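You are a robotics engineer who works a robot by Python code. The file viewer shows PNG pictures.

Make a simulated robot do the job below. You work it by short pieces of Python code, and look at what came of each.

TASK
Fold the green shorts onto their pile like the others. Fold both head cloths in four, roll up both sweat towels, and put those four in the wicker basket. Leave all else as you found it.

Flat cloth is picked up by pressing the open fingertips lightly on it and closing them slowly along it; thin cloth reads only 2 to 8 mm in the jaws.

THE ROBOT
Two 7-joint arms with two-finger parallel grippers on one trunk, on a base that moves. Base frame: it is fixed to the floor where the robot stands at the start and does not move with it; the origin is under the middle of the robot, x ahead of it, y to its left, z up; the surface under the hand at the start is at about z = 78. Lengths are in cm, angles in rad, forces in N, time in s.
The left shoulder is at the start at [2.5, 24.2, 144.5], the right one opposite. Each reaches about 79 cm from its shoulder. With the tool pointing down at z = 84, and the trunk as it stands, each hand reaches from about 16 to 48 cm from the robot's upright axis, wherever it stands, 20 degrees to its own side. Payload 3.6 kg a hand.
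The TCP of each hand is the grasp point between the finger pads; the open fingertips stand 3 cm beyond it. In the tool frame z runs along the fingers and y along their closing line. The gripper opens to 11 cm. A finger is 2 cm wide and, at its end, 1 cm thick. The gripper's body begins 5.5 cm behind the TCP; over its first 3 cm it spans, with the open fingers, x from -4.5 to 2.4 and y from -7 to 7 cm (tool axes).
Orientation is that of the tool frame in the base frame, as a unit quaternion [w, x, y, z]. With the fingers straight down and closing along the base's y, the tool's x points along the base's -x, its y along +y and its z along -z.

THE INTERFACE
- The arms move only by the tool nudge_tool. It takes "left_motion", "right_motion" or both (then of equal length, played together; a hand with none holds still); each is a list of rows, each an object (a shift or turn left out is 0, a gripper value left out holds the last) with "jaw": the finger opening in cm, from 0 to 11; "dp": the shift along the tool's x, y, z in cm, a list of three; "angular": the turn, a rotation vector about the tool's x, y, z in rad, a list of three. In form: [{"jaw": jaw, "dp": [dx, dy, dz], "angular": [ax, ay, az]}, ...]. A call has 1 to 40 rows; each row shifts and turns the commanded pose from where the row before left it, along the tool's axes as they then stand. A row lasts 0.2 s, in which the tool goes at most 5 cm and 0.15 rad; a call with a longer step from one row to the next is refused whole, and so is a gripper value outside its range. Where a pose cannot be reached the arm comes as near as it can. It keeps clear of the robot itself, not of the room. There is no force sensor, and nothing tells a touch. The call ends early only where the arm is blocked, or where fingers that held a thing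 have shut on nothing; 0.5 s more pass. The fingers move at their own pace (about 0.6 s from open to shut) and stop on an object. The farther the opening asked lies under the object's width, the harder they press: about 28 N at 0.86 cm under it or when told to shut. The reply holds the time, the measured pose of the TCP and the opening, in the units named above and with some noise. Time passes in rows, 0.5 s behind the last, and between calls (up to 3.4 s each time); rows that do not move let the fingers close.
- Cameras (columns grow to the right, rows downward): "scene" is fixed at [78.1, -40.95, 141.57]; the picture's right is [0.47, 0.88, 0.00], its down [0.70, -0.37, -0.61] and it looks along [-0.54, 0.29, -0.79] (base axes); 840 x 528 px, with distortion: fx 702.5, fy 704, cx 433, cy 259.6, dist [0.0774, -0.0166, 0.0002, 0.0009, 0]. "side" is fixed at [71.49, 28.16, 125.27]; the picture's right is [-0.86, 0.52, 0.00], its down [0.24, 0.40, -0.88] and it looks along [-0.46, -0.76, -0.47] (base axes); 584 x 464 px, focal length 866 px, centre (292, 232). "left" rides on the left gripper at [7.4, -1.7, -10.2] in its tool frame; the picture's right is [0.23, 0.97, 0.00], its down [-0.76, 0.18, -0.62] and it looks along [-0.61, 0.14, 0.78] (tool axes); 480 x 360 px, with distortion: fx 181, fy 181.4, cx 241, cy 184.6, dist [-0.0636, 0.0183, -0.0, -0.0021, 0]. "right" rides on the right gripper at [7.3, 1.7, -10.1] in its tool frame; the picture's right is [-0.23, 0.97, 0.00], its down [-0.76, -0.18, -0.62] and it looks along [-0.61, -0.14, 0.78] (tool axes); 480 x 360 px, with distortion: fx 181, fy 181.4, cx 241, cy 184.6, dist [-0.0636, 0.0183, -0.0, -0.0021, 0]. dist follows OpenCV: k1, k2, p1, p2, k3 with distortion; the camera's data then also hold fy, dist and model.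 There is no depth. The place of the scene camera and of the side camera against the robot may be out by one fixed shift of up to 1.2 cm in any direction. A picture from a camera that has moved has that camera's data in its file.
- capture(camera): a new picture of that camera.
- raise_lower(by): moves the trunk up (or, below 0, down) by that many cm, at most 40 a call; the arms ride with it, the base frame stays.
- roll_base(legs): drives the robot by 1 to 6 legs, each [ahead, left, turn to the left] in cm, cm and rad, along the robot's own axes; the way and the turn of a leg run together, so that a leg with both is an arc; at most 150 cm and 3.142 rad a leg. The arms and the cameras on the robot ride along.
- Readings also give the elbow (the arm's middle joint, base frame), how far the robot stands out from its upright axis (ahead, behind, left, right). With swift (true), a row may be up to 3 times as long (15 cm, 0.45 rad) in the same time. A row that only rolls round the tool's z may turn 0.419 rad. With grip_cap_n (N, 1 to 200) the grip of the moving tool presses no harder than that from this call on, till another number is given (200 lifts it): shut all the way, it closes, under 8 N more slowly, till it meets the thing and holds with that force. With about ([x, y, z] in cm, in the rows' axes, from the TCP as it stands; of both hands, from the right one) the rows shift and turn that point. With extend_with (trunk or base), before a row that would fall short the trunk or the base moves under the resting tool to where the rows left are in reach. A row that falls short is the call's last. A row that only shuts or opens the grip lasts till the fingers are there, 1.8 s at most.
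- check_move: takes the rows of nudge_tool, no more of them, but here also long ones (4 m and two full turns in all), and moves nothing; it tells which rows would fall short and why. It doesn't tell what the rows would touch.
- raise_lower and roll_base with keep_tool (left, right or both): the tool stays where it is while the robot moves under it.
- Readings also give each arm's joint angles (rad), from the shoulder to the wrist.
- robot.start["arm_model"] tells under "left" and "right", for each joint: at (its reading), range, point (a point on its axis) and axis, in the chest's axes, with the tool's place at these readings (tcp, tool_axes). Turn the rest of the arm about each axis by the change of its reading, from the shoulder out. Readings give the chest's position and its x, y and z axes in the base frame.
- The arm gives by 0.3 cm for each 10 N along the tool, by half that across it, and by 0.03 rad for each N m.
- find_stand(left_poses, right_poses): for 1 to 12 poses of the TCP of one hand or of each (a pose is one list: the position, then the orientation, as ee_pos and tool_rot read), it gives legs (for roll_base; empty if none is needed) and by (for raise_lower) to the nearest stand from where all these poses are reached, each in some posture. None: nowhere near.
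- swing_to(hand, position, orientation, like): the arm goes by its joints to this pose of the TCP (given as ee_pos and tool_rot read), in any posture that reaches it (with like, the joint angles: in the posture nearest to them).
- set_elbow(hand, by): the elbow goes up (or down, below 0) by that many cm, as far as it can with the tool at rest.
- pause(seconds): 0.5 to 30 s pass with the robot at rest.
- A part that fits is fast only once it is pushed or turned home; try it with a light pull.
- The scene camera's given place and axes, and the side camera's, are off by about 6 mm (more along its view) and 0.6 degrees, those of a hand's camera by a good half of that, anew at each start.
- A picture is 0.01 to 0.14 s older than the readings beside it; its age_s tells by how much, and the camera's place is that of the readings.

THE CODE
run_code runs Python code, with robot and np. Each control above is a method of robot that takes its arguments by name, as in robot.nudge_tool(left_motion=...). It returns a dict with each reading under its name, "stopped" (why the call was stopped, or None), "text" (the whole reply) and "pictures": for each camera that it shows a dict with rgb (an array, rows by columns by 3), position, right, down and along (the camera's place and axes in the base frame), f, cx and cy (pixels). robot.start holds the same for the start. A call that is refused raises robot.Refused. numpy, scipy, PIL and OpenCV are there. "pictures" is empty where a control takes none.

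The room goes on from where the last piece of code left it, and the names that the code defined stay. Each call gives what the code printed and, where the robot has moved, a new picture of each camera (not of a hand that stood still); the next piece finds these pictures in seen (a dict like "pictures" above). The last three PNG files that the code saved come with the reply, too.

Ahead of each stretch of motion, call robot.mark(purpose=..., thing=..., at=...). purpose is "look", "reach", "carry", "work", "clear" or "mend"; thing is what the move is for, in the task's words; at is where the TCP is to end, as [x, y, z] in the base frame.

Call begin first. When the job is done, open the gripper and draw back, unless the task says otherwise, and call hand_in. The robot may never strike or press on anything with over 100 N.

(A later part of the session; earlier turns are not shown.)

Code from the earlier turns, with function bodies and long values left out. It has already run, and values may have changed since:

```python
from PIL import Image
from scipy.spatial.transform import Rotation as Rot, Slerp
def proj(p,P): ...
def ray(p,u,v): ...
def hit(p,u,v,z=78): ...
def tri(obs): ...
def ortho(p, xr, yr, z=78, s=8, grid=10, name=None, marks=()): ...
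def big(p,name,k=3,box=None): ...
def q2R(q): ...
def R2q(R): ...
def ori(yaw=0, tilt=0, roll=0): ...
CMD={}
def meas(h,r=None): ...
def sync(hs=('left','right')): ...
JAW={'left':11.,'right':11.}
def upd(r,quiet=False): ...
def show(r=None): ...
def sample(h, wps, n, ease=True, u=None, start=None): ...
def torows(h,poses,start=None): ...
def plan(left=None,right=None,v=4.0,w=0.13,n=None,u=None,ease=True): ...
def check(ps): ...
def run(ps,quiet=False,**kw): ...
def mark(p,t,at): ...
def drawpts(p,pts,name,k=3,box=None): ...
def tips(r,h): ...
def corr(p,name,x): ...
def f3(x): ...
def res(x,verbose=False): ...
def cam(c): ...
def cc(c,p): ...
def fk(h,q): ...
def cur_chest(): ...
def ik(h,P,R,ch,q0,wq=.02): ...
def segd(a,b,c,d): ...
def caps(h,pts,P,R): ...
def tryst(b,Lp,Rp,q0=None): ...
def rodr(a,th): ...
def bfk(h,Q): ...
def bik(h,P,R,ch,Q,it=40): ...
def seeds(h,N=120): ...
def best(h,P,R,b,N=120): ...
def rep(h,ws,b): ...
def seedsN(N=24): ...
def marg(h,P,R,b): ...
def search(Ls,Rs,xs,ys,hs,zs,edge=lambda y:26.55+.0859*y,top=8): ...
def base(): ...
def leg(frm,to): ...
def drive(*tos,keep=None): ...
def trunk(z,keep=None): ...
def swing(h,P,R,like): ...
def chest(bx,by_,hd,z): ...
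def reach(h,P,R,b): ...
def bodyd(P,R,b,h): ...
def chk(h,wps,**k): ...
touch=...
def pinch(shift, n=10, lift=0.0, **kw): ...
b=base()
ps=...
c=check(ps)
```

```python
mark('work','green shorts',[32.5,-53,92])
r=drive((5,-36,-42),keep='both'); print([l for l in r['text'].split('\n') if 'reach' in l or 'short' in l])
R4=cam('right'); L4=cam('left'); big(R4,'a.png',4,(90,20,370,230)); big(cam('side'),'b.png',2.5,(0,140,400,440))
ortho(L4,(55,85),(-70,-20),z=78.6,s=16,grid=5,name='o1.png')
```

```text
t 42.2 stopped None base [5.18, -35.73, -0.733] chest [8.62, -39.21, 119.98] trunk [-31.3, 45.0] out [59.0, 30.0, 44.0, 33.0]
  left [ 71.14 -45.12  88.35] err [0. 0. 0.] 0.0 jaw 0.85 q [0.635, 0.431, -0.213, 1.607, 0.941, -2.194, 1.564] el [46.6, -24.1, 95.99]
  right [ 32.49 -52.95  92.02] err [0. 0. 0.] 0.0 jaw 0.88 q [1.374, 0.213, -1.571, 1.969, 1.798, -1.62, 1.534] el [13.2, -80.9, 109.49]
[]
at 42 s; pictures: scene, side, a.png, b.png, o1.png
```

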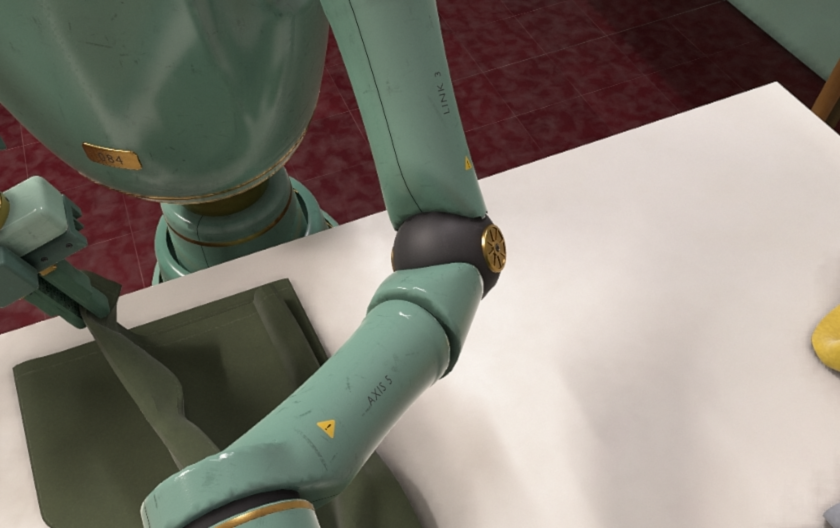

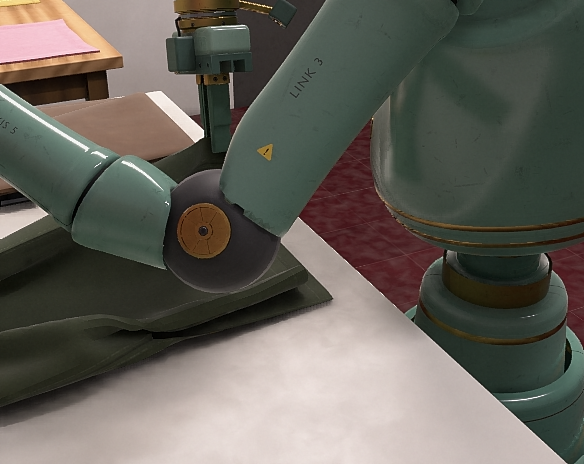

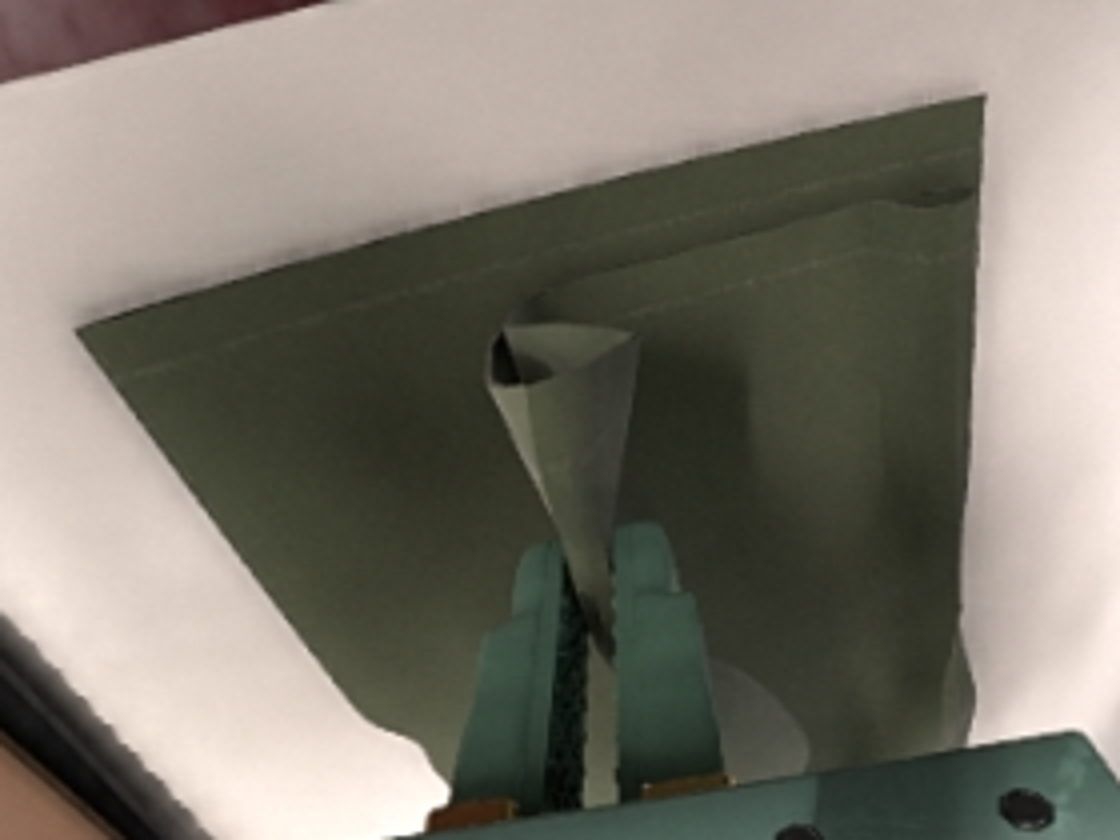

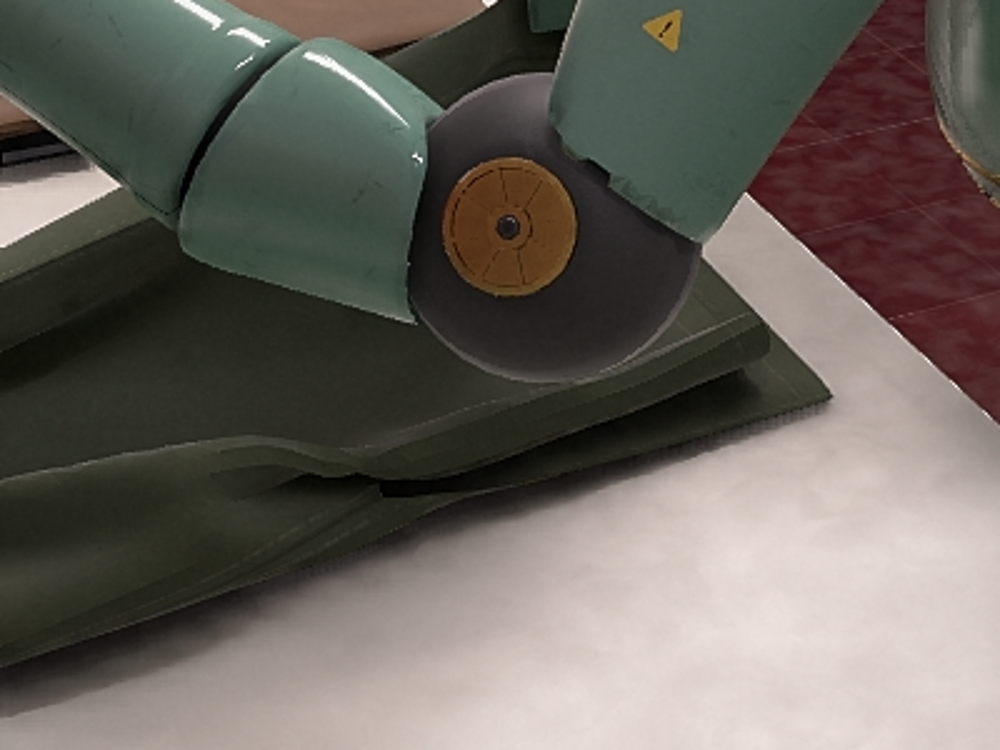

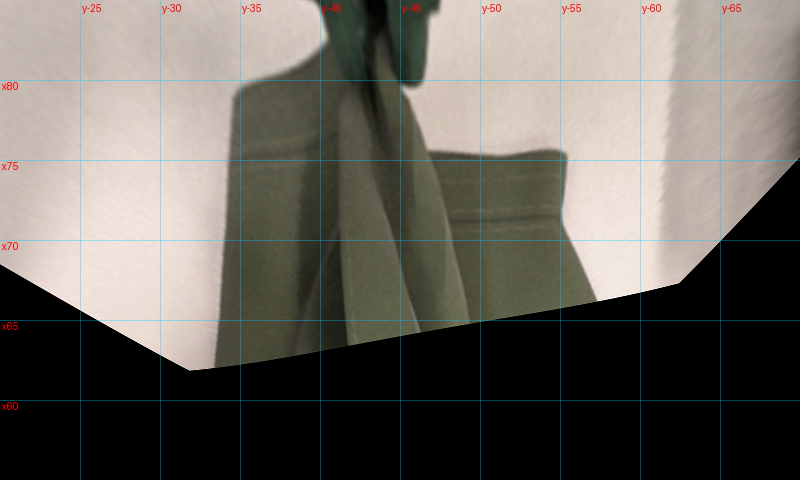

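```python
def tcp(tip,R,L=3.1): return np.array(tip,float)-R.apply([0,0,L])
OL=ori(2,18,28); OR=ori(0,2,32)
TL=tcp([70.4,-50.6,80.6],OL); TR=tcp([30.3,-57.6,80.6],OR)
mark('work','green shorts',TR)
ps=plan(left=[(tcp([71.2,-48.5,83.5],ori(0,21,16)),ori(0,21,16)),(TL,OL)],right=[(tcp([31.2,-56,85],ori(-1,3,25)),ori(-1,3,25)),(TR,OR)],v=2)
c=check(ps)
if 'every' in c['text']:
    run(ps); big(cam('right'),'a.png',3,(60,0,420,240)); big(cam('left'),'b.png',3,(60,0,420,240))
```

```text
every row is in reach
t 44.3 stopped None base [5.18, -35.72, -0.733] chest [8.64, -39.21, 119.97] trunk [-31.3, 45.0] out [66.0, 30.0, 34.0, 42.0]
  left [ 69.5  -52.01  83.17] err [ 0.01  0.01 -0.03] 0.002 jaw 0.6 q [0.993, 0.126, -0.473, 0.817, 0.709, -2.265, 1.681] el [46.72, -37.5, 101.3]
  right [ 30.19 -59.19  83.25] err [-0.    0.05  0.02] 0.005 jaw 0.88 q [1.072, 0.459, -1.459, 1.78, 1.857, -1.415, 0.887] el [4.0, -82.73, 102.59]
at 45 s; pictures: scene, right, left, side, a.png, b.png
```

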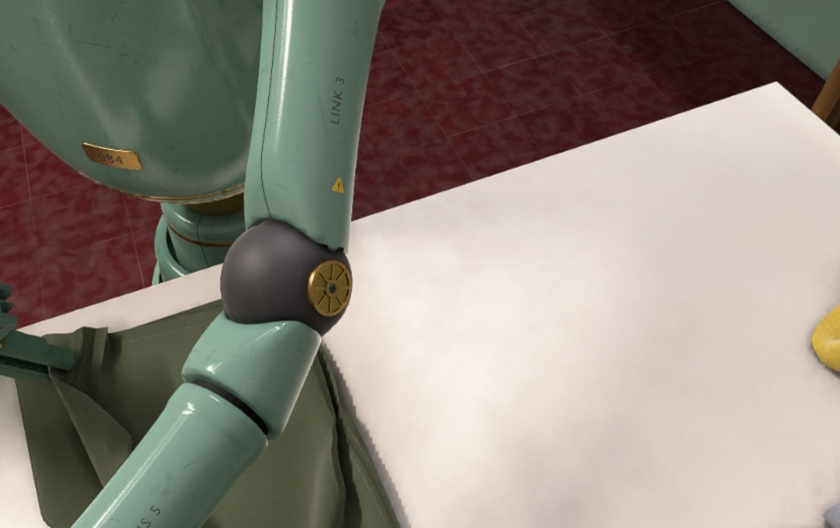

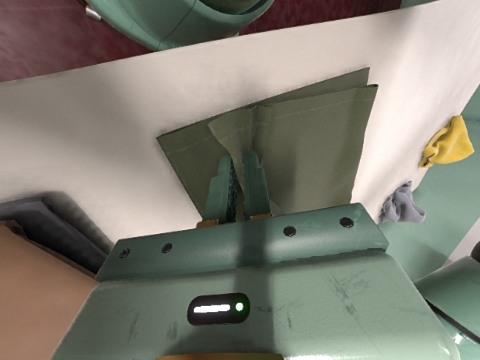

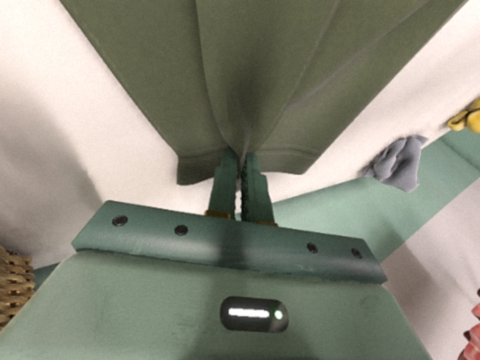

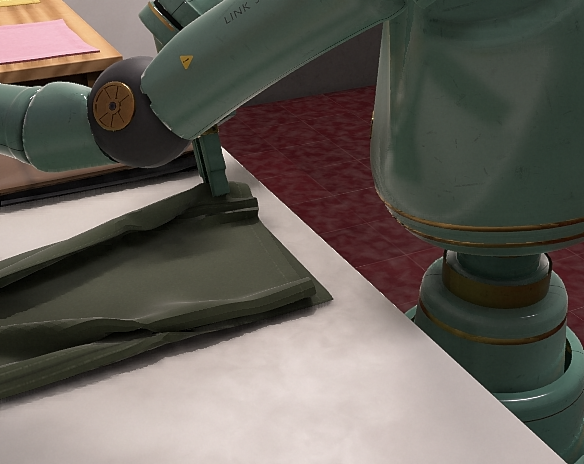

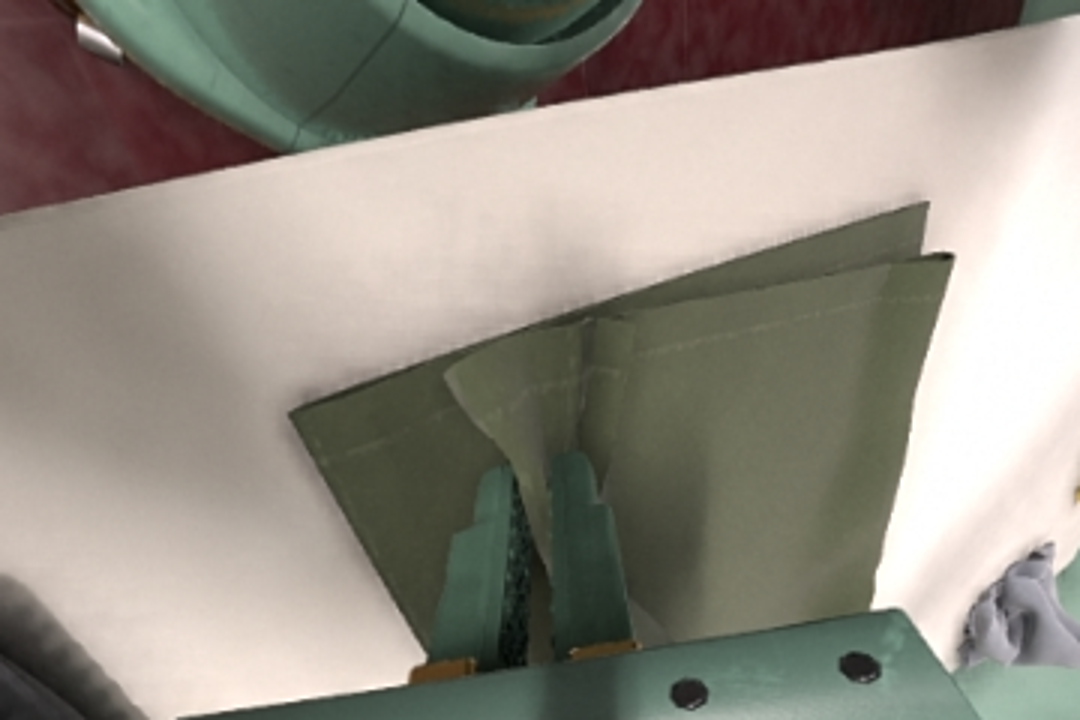

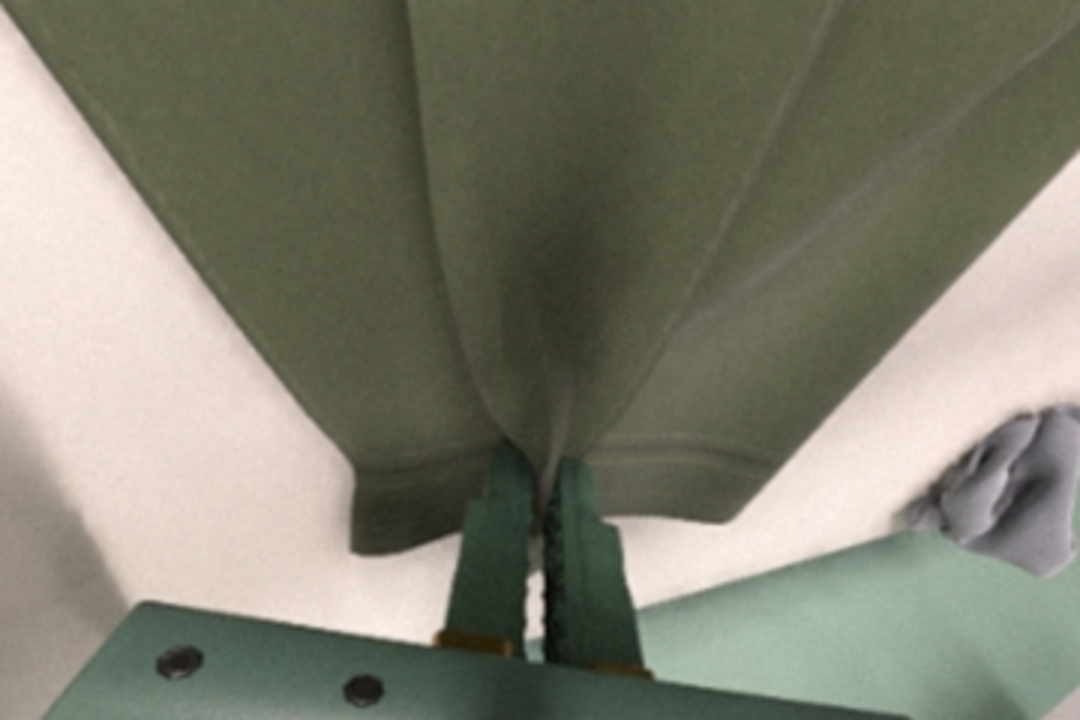

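```python
pl,Rl=CMD['left']; pr,Rr=CMD['right']
mark('clear','green shorts',pr+[0,-9,7])
ps={'left':[(pl+[0,-.3,0],Rl,0),(pl+[0,-.3,.1],Rl,1.6),(pl+[0,-.5,.4],Rl,2.6),(pl+[0,-1.5,.6],Rl,3),(pl+[0,-3,.6],Rl,3),(pl+[0,-4.5,.7],Rl,3),(pl+[-.3,-5.7,1.5],Rl,3),(pl+[-1,-6,3.5],ori(2,19,22),3),(pl+[-2,-5.5,6],ori(2,20,16),3),(pl+[-3,-4.5,8],ori(2,20,10),3)],
    'right':[(pr+[-.1,-.9,0],Rr,0),(pr+[-.1,-.9,.1],Rr,1.6),(pr+[0,-1.1,.4],Rr,2.6),(pr+[0,-2,.6],Rr,3),(pr+[0,-3.5,.6],Rr,3),(pr+[0,-5,.7],Rr,3),(pr+[0,-6.3,1.5],Rr,3),(pr+[.3,-7,3.5],ori(0,2,25),3),(pr+[1,-7,6],ori(0,2,18),3),(pr+[1.5,-6.5,8],ori(0,2,11),3)]}
c=check(ps)
if 'every' in c['text']:
    run(ps); R5=cam('right'); L5=cam('left'); big(R5,'a.png',3,(60,0,420,240)); big(L5,'b.png',3,(60,0,420,240))
```

```text
left hand would fall short: row 7 (row 7: the arm is stretched; short by 0.8 cm and 0.0 rad; another posture of the arm reaches the last pose; with extend_with the robot looks for a place from which the rows are in reach)
at 45 s; pictures: scene, side
```

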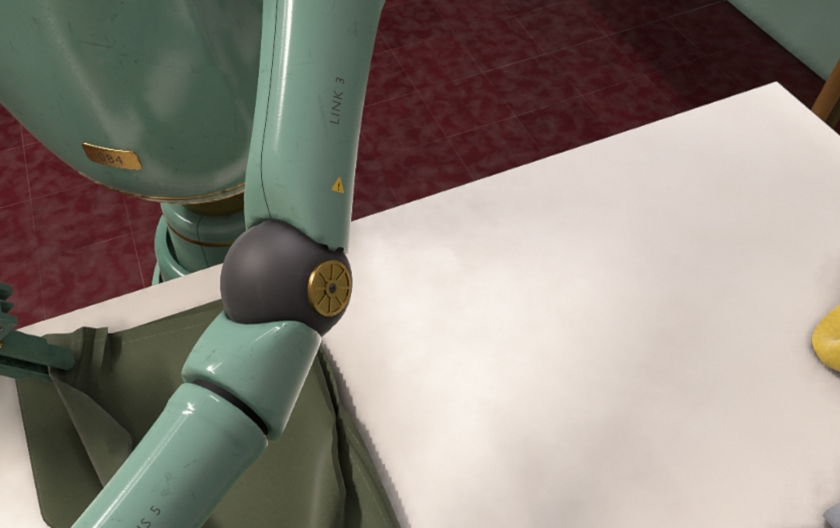

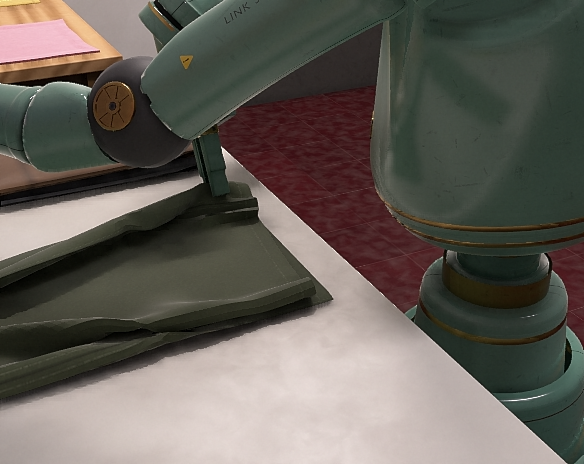

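```python
def tp(tip,R,j): return (tcp(tip,R),R,j)
ps['left']=[tp([70.4,-50.9,80.6],OL,0),tp([70.4,-50.9,80.7],OL,1.6),tp([70.4,-51.1,81],ori(2,18,26),2.6),tp([70.4,-52.2,81.1],ori(2,18,22),3),tp([70.4,-53.7,81],ori(2,18,18),3),tp([70.4,-55.2,80.9],ori(2,18,14),3),tp([70.2,-56.6,81.4],ori(2,18,10),3),tp([69.5,-57.2,83.5],ori(2,19,6),3),tp([68.5,-56.8,86],ori(2,20,3),3),tp([67.5,-55.8,88],ori(2,20,0),3)]
c=check(ps)
if 'every' in c['text']:
    run(ps); R5=cam('right'); L5=cam('left'); big(R5,'a.png',3,(60,0,420,240)); big(L5,'b.png',3,(60,0,420,240))
```

```text
every row is in reach
t 48.1 stopped None base [5.18, -35.72, -0.733] chest [8.63, -39.2, 119.97] trunk [-31.3, 45.0] out [63.0, 30.0, 34.0, 41.0]
  left [ 66.41 -55.81  91.01] err [-0.03  0.03  0.1 ] 0.005 jaw 3.02 q [0.81, 0.141, -0.25, 1.461, 0.899, -2.398, 1.815] el [44.73, -34.22, 97.29]
  right [ 31.69 -65.62  91.19] err [-0.    0.12 -0.04] 0.005 jaw 3.03 q [1.408, 0.464, -1.545, 1.895, 1.918, -1.681, 1.203] el [7.11, -85.62, 111.21]
at 48 s; pictures: scene, right, left, side, a.png, b.png
```

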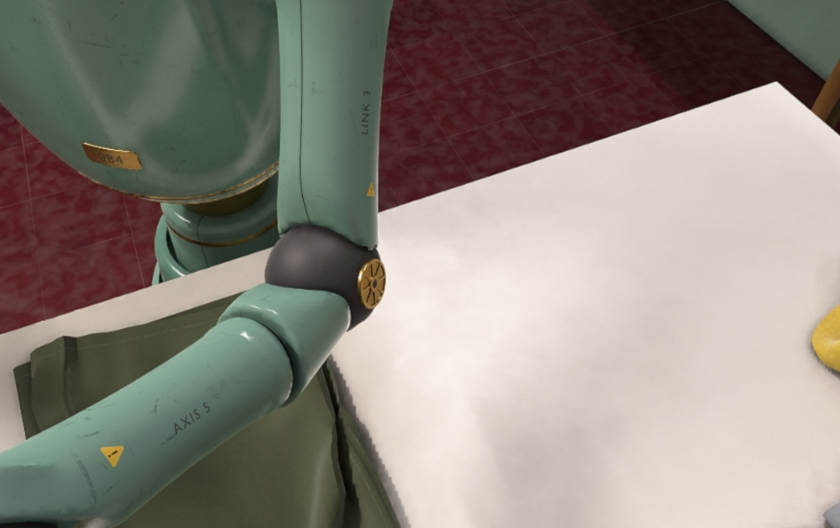

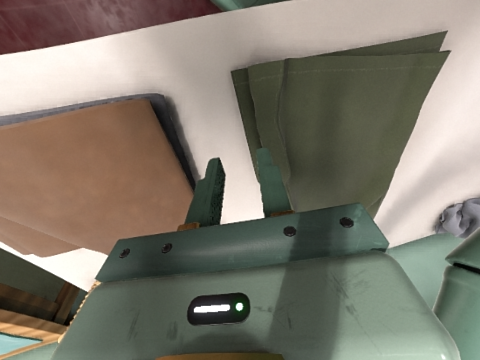

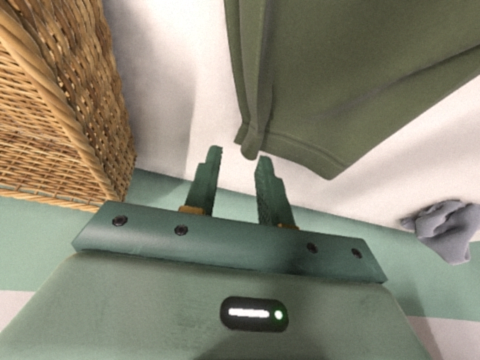

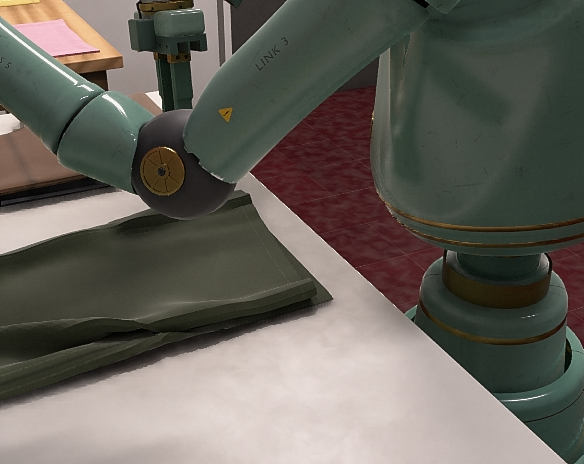

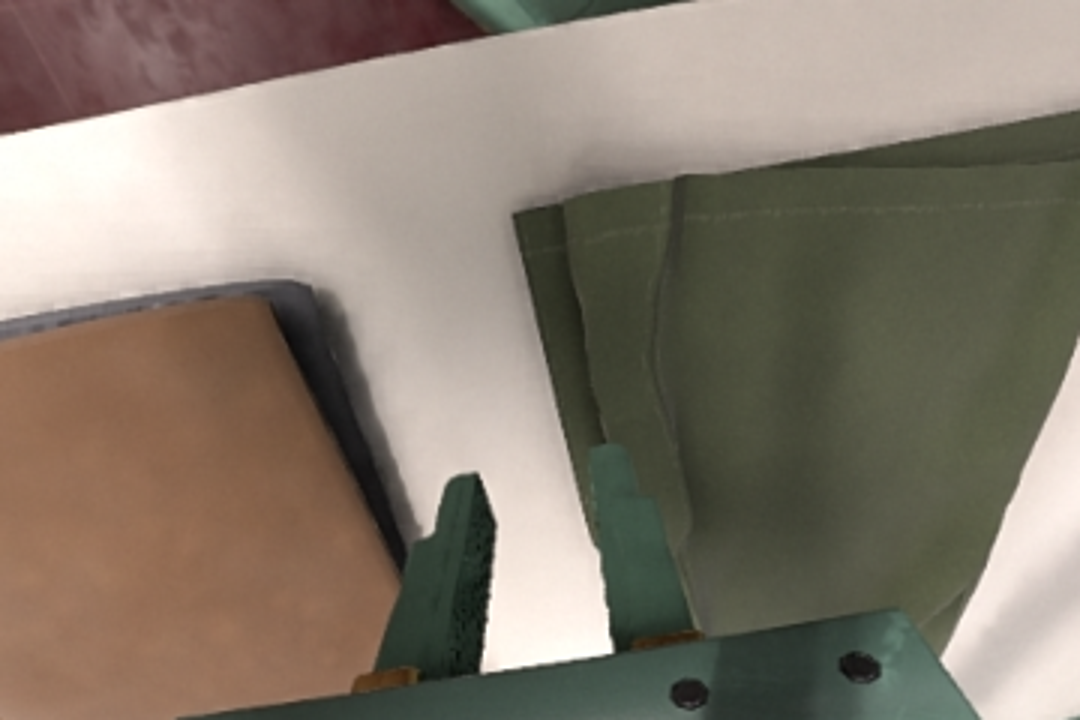

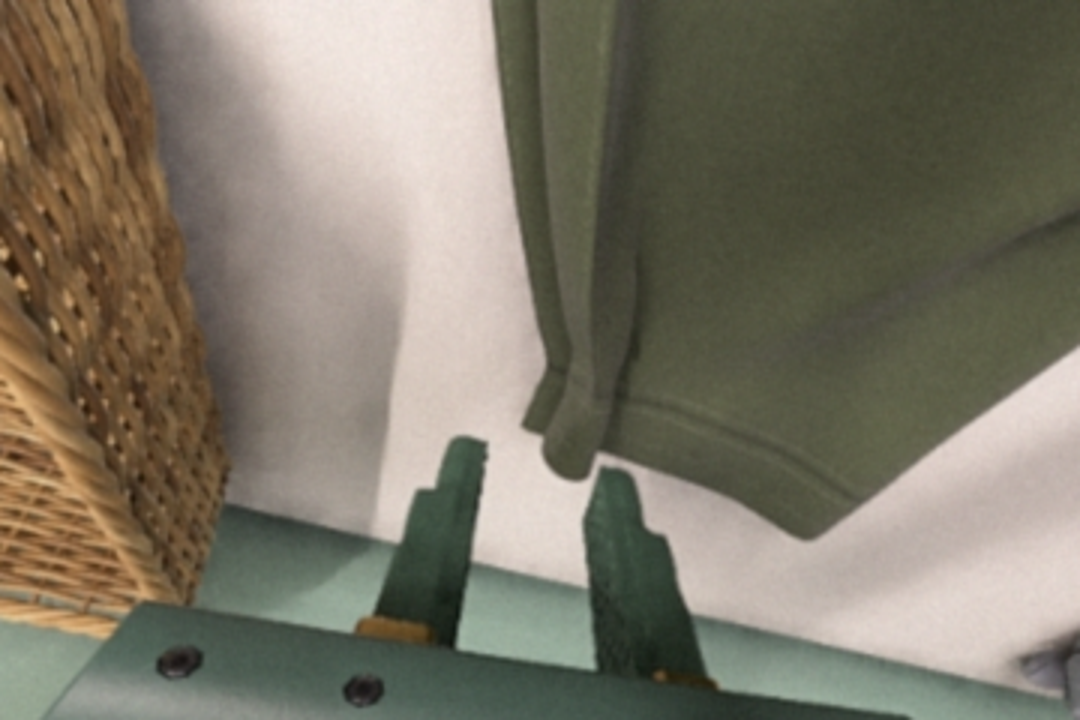

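```python
a=ortho(R5,(18,60),(-105,-25),z=80.3,s=12,grid=5); b_=ortho(L5,(50,85),(-105,-25),z=79.2,s=12,grid=5); c_=ortho(cam('side'),(18,65),(-105,-25),z=79.2,s=12,grid=5)
im=Image.new('RGB',(960,504+420+564)); im.paste(b_,(0,0)); im.paste(a,(0,420)); im.paste(c_,(0,924)); im.save('o1.png')
H=-4.9
def oside(h,t,hd=H): # fingers close along the robot's forward line; t: lean of the fingers forward (deg)
    return Rot.from_euler('z',hd,degrees=True)*Rot.from_euler('y',-t,degrees=True)*ori(-90 if h=='left' else 90)
def tab(o,f,l,hd=H): 
    c,s_=np.cos(np.radians(hd)),np.sin(np.radians(hd)); return np.array([o[0]+c*f-s_*l,o[1]+s_*f+c*l])
for z in (120,127,134):
  for d in (44,48):
    b=(*tab([49,-47],-d,0),H,z)
    print(z,d,[[round(marg(h,[*tab([49,-47],f,sg*9),zz],oside(h,t),b),2) for f,zz,t in[(0,82,0),(0,100,0),(0,114,10),(4,114,20)]] for h,sg in(('left',1),('right',-1))])
for z in (120,127,134):
  for d in (38,43):
    b=(*tab([24.6,-86],-d,0),H,z)
    print('lay',z,d,[[round(marg(h,[*tab([24.6,-86],f,sg*9),zz],oside(h,t),b),2) for f,zz,t in[(25,113,20),(12,97,35),(0,84,45),(-5,87,45)]] for h,sg in(('left',1),('right',-1))])
```

```text
120 44 [[np.float64(0.83), np.float64(0.64), np.float64(0.47), np.float64(0.62)], [np.float64(0.83), np.float64(0.64), np.float64(0.47), np.float64(0.62)]]
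120 48 [[np.float64(0.8), np.float64(0.7), np.float64(0.5), np.float64(0.73)], [np.float64(0.8), np.float64(0.7), np.float64(0.5), np.float64(0.73)]]
127 44 [[np.float64(0.78), np.float64(0.73), np.float64(0.58), np.float64(0.6)], [np.float64(0.78), np.float64(0.73), np.float64(0.58), np.float64(0.6)]]
127 48 [[np.float64(0.7), np.float64(0.83), np.float64(0.71), np.float64(0.77)], [np.float64(0.7), np.float64(0.83), np.float64(0.71), np.float64(0.77)]]
134 44 [[np.float64(0.65), np.float64(0.84), np.float64(0.61), np.float64(0.65)], [np.float64(0.65), np.float64(0.84), np.float64(0.61), np.float64(0.65)]]
134 48 [[np.float64(0.54), np.float64(0.78), np.float64(0.78), np.float64(0.82)], [np.float64(0.55), np.float64(0.78), np.float64(0.78), np.float64(0.82)]]
lay 120 38 [[np.float64(0.67), np.float64(0.47), np.float64(0.31), np.float64(0.13)], [np.float64(0.67), np.float64(0.47), np.float64(0.31), np.float64(0.13)]]
lay 120 43 [[np.float64(0.5), np.float64(0.67), np.float64(0.43), np.float64(0.23)], [np.float64(0.5), np.float64(0.67), np.float64(0.43), np.float64(0.23)]]
lay 127 38 [[np.float64(0.67), np.float64(0.61), np.float64(0.55), np.float64(0.3)], [np.float64(0.67), np.float64(0.61), np.float64(0.55), np.float64(0.3)]]
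lay 127 43 [[np.float64(0.48), np.float64(0.81), np.float64(0.67), np.float64(0.45)], [np.float64(0.48), np.float64(0.81), np.float64(0.67), np.float64(0.45)]]
lay 134 38 [[np.float64(0.63), np.float64(0.8), np.float64(0.61), np.float64(0.3)], [np.float64(0.63), np.float64(0.8), np.float64(0.61), np.float64(0.3)]]
lay 134 43 [[np.float64(0.32), np.float64(0.8), np.float64(0.81), np.float64(0.61)], [np.float64(0.32), np.float64(0.8), np.float64(0.81), np.float64(0.61)]]
at 48 s; pictures: o1.png
```

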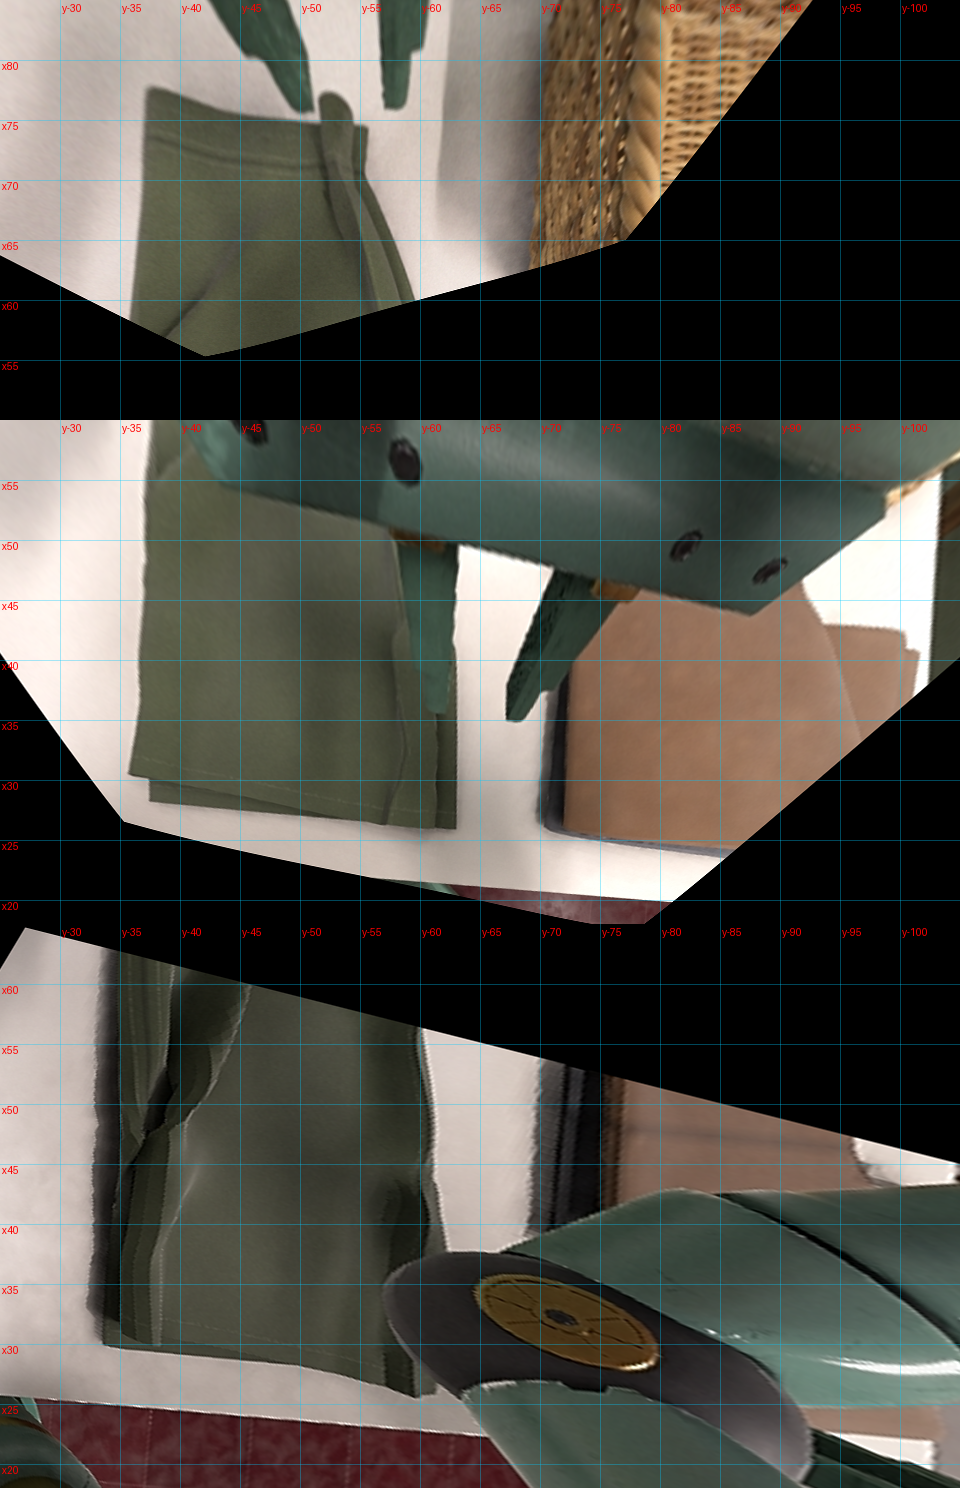

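```python
mark('reach','green shorts',[49.8,-38.5,90])
trunk(128); drive((3,-43.3,H))
PL=np.array([50.2,-38.8,91]); PR=np.array([48.7,-56.2,91])
ps=plan(left=[(PL+[3,6,4],oside('left',5)*Rot.from_euler('z',-25,degrees=True),6),(PL,oside('left',0),7.5)],right=[(PR+[-2,-2,4],oside('right',0)*Rot.from_euler('z',30,degrees=True),6),(PR,oside('right',0),7.5)],w=.14)
print(len(ps['left'])); c=check(ps)
```

```text
t 49.6 stopped None base [5.18, -35.72, -0.733] chest [7.11, -37.85, 127.96] trunk [-39.3, 37.0] out [63.0, 30.0, 31.0, 41.0]
  left [ 66.41 -55.85  98.91] err [0. 0. 0.] 0.0 jaw 3.02 q [0.813, -0.244, 0.257, 1.335, 0.148, -2.107, 1.232] el [36.9, -41.29, 107.2]
  right [ 31.71 -65.63  99.14] err [0. 0. 0.] 0.0 jaw 3.03 q [1.491, 0.44, -1.702, 1.813, 1.953, -1.506, 1.072] el [6.79, -84.38, 122.8]
t 51.7 stopped None base [2.55, -42.98, -0.088] chest [5.51, -43.71, 127.97] trunk [-39.3, 37.0] out [63.0, 31.0, 31.0, 41.0]
  left [ 63.7  -22.32  99.01] err [0. 0. 0.] 0.0 jaw 3.02 q [0.813, -0.244, 0.255, 1.337, 0.148, -2.107, 1.234] el [31.4, -28.51, 107.2]
  right [ 41.94 -51.02  99.27] err [0. 0. 0.] 0.0 jaw 3.03 q [1.492, 0.44, -1.7, 1.813, 1.955, -1.508, 1.072] el [33.41, -81.1, 122.91]
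20
every row is in reach
at 52 s; pictures: scene, right, left, side
```

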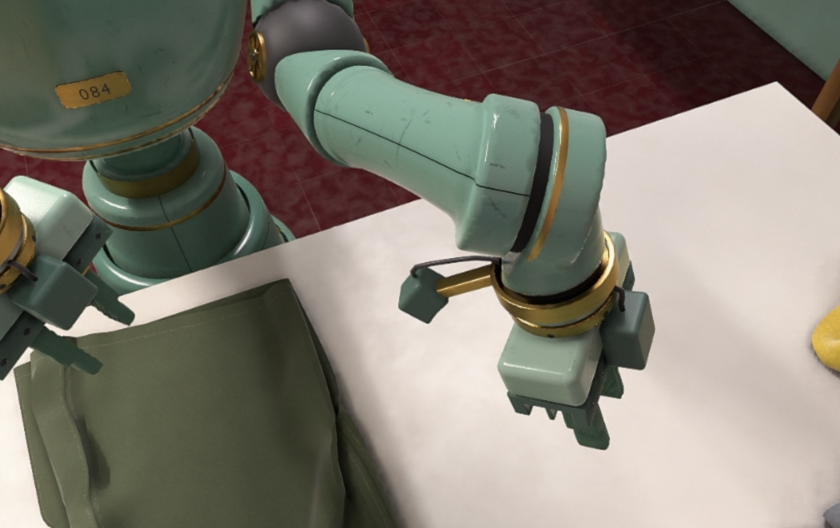

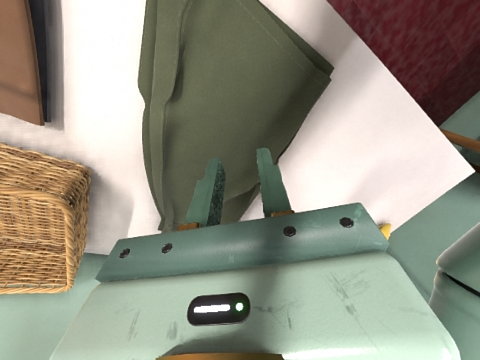

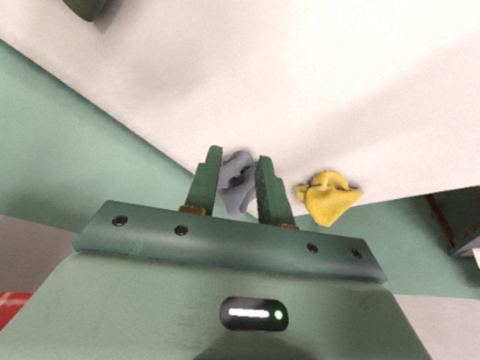

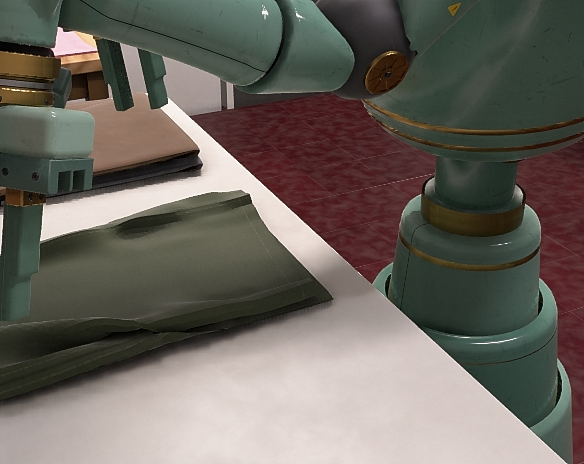

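```python
S6=cc('scene',seen['scene']); R6=cc('right',seen['right'])
a=ortho(S6,(20,80),(-70,-25),z=79,s=14,grid=5); b_=ortho(R6,(20,80),(-70,-25),z=79,s=14,grid=5)
im=Image.new('RGB',(1260,840)); im.paste(a,(0,0)); im.paste(b_,(630,0)); im.save('o1.png')
```

```text
at 52 s; pictures: o1.png
```

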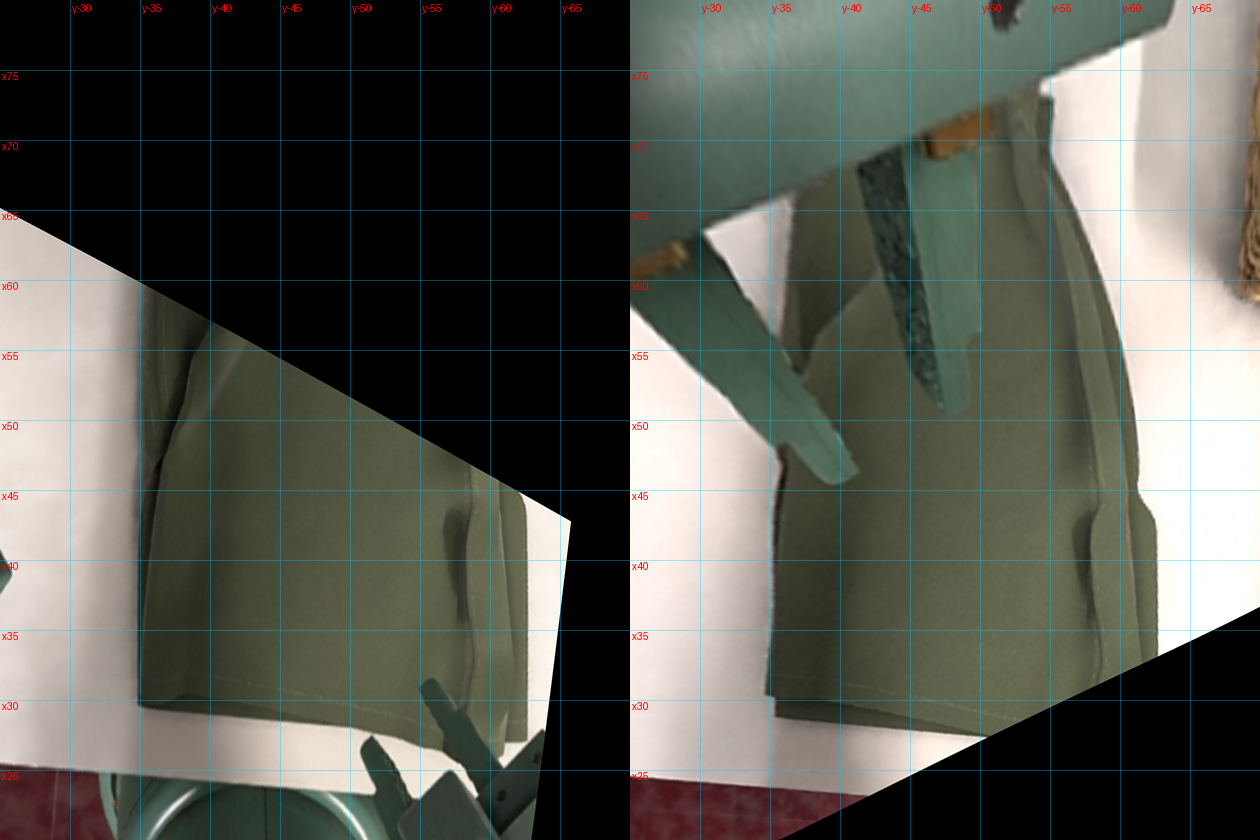

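```python
PL=np.array([49.85,-39.2,82.5]); PR=np.array([48.3,-57.0,82.2])
mark('reach','green shorts',PR)
ps=plan(left=[(PL+[4,6,11],oside('left',5)*Rot.from_euler('z',-40,degrees=True),6),(PL+[0,0,5],oside('left',0),7.5),(PL,oside('left',0),7.5)],right=[(PR+[-2,0,12],oside('right',0)*Rot.from_euler('z',15,degrees=True),6),(PR+[0,0,5],oside('right',0),7.5),(PR,oside('right',0),7.5)],w=.14,v=3)
# check the lift too
ps2={h:ps[h]+sample(h,[(ps[h][-1][0]+[0,0,18],oside(h,0)),(ps[h][-1][0]+[1,0,32],oside(h,15))],8,start=ps[h][-1][:2]) for h in ps}
c=check(ps2)
if 'every' in c['text']:
    run(ps); touch(['left','right'],step=.4,give=.2,maxd=1.6)
```

```text
every row is in reach
t 56.8 stopped None base [2.55, -42.97, -0.09] chest [5.49, -43.74, 128.01] trunk [-39.3, 37.0] out [53.0, 31.0, 30.0, 38.0]
  left [ 49.85 -39.29  82.5 ] err [ 0.   -0.09  0.  ] 0.006 jaw 7.33 q [0.515, -0.08, -0.436, 1.262, 0.827, -2.084, -0.417] el [24.71, -24.8, 100.9]
  right [ 48.31 -57.11  82.15] err [ 0.01 -0.11 -0.05] 0.005 jaw 7.51 q [1.152, 0.319, -1.691, 1.272, 1.574, -1.407, -0.105] el [31.29, -77.3, 113.09]
left cmd 82.1 meas [ 49.89 -39.32  82.16] give 0.06 ; right cmd 81.8 meas [ 48.29 -57.1   81.83] give 0.03 ; 
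left cmd 81.7 meas [ 49.88 -39.27  81.84] give 0.14 ; right cmd 81.4 meas [ 48.34 -57.12  81.47] give 0.07 ; 
left cmd 81.3 meas [ 49.84 -39.28  81.7 ] give 0.4 ; right cmd 81.0 meas [ 48.32 -57.15  81.27] give 0.27 ;
at 59 s; pictures: scene, right, left, side
```

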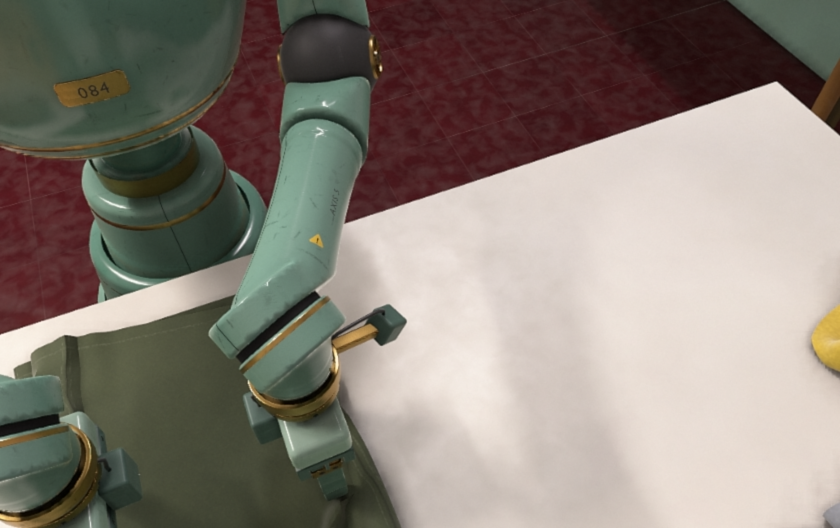

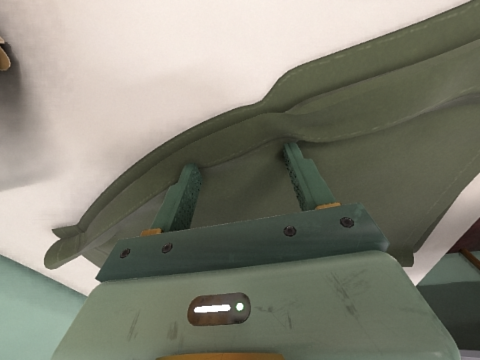

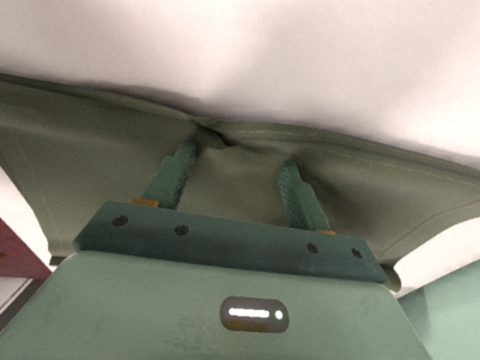

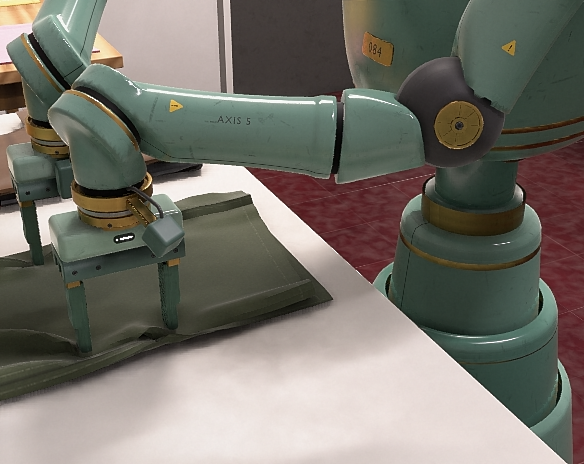

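```python
mark('work','green shorts',CMD['right'][0])
pinch({'left':[0,0,.1],'right':[0,0,0]},n=13)
big(cam('right'),'a.png',4,(130,70,350,230)); big(cam('left'),'b.png',4,(130,70,350,230))
```

```text
t 64.2 stopped None base [2.55, -42.97, -0.088] chest [5.32, -43.71, 128.02] trunk [-39.3, 37.0] out [53.0, 31.0, 30.0, 38.0]
  left [ 49.89 -39.31  81.91] err [ 0.04 -0.11  0.51] 0.01 jaw 1.14 q [0.52, -0.073, -0.456, 1.236, 0.81, -2.042, -0.436] el [24.8, -24.71, 100.98]
  right [ 48.43 -56.95  81.52] err [0.13 0.05 0.52] 0.007 jaw 0.95 q [1.136, 0.307, -1.682, 1.239, 1.566, -1.388, -0.133] el [31.2, -76.9, 112.61]
at 64 s; pictures: scene, right, left, side, a.png, b.png
```

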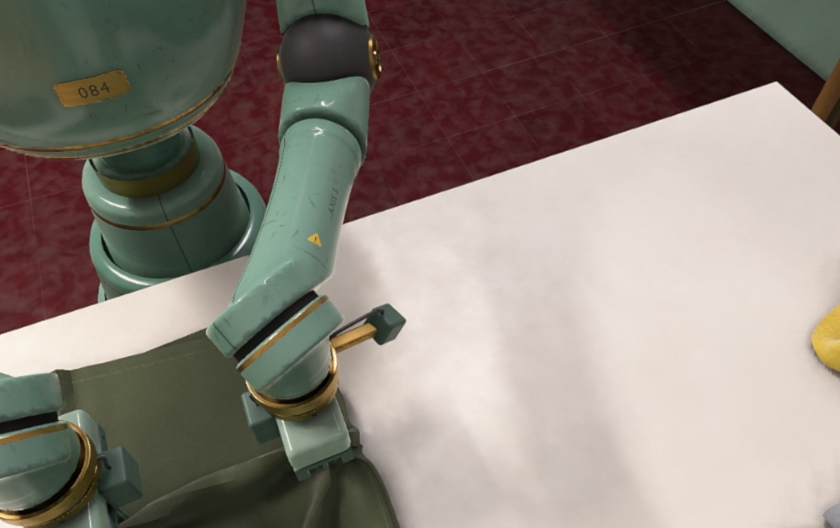

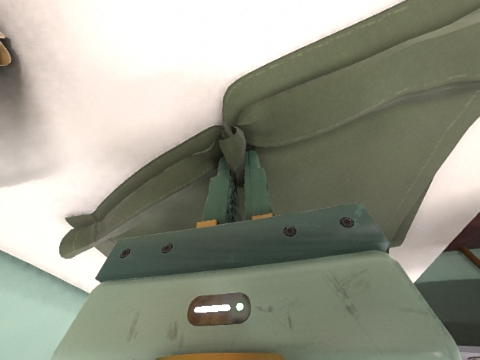

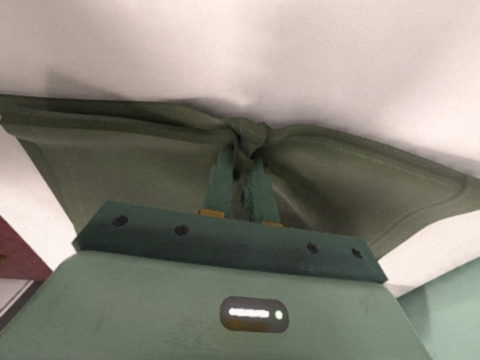

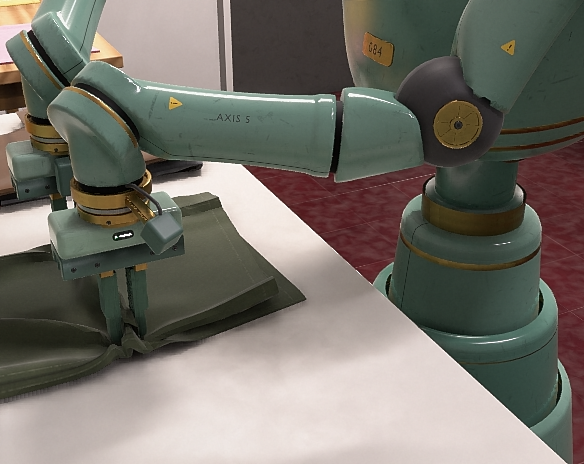

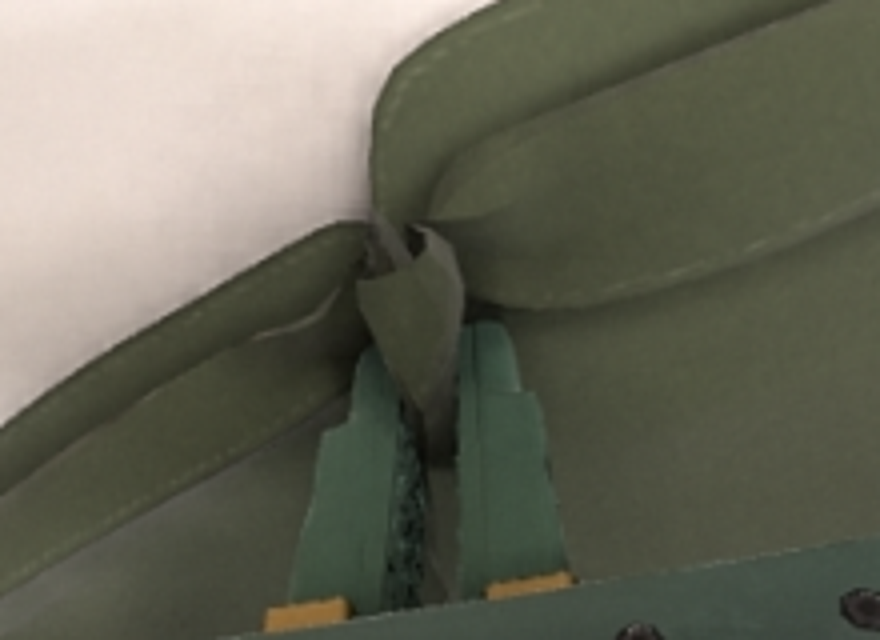

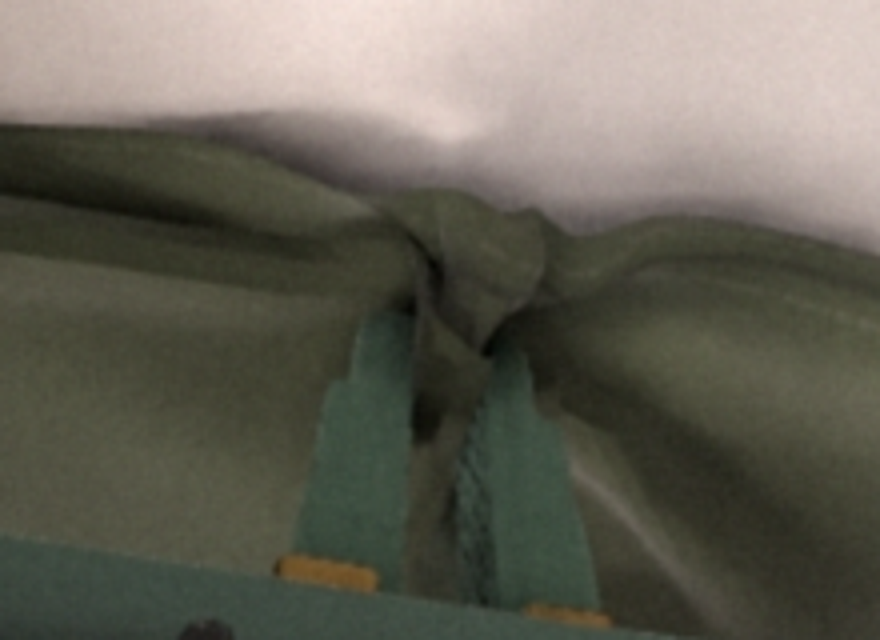

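```python
mark('carry','green shorts',CMD['right'][0]+[0,0,32])
ps=plan(left=[(CMD['left'][0]+[0,0,12],oside('left',0))],right=[(CMD['right'][0]+[0,0,12.3],oside('right',0))],v=2)
run(ps); big(cam('right'),'a.png',3,(60,20,420,240))
```

```text
t 67.3 stopped None base [2.55, -42.97, -0.088] chest [5.52, -43.72, 127.95] trunk [-39.3, 37.0] out [53.0, 31.0, 38.0, 41.0]
  left [ 49.88 -39.21  93.46] err [ 0.03 -0.01  0.06] 0.006 jaw 0.87 q [0.927, 0.295, -1.035, 1.534, 1.642, -2.203, 0.182] el [34.0, -15.2, 108.79]
  right [ 48.44 -57.1   93.25] err [ 0.14 -0.1  -0.05] 0.003 jaw 0.86 q [1.353, 0.421, -1.653, 1.545, 1.792, -1.634, 0.084] el [32.7, -80.5, 118.88]
at 67 s; pictures: scene, right, left, side, a.png
```

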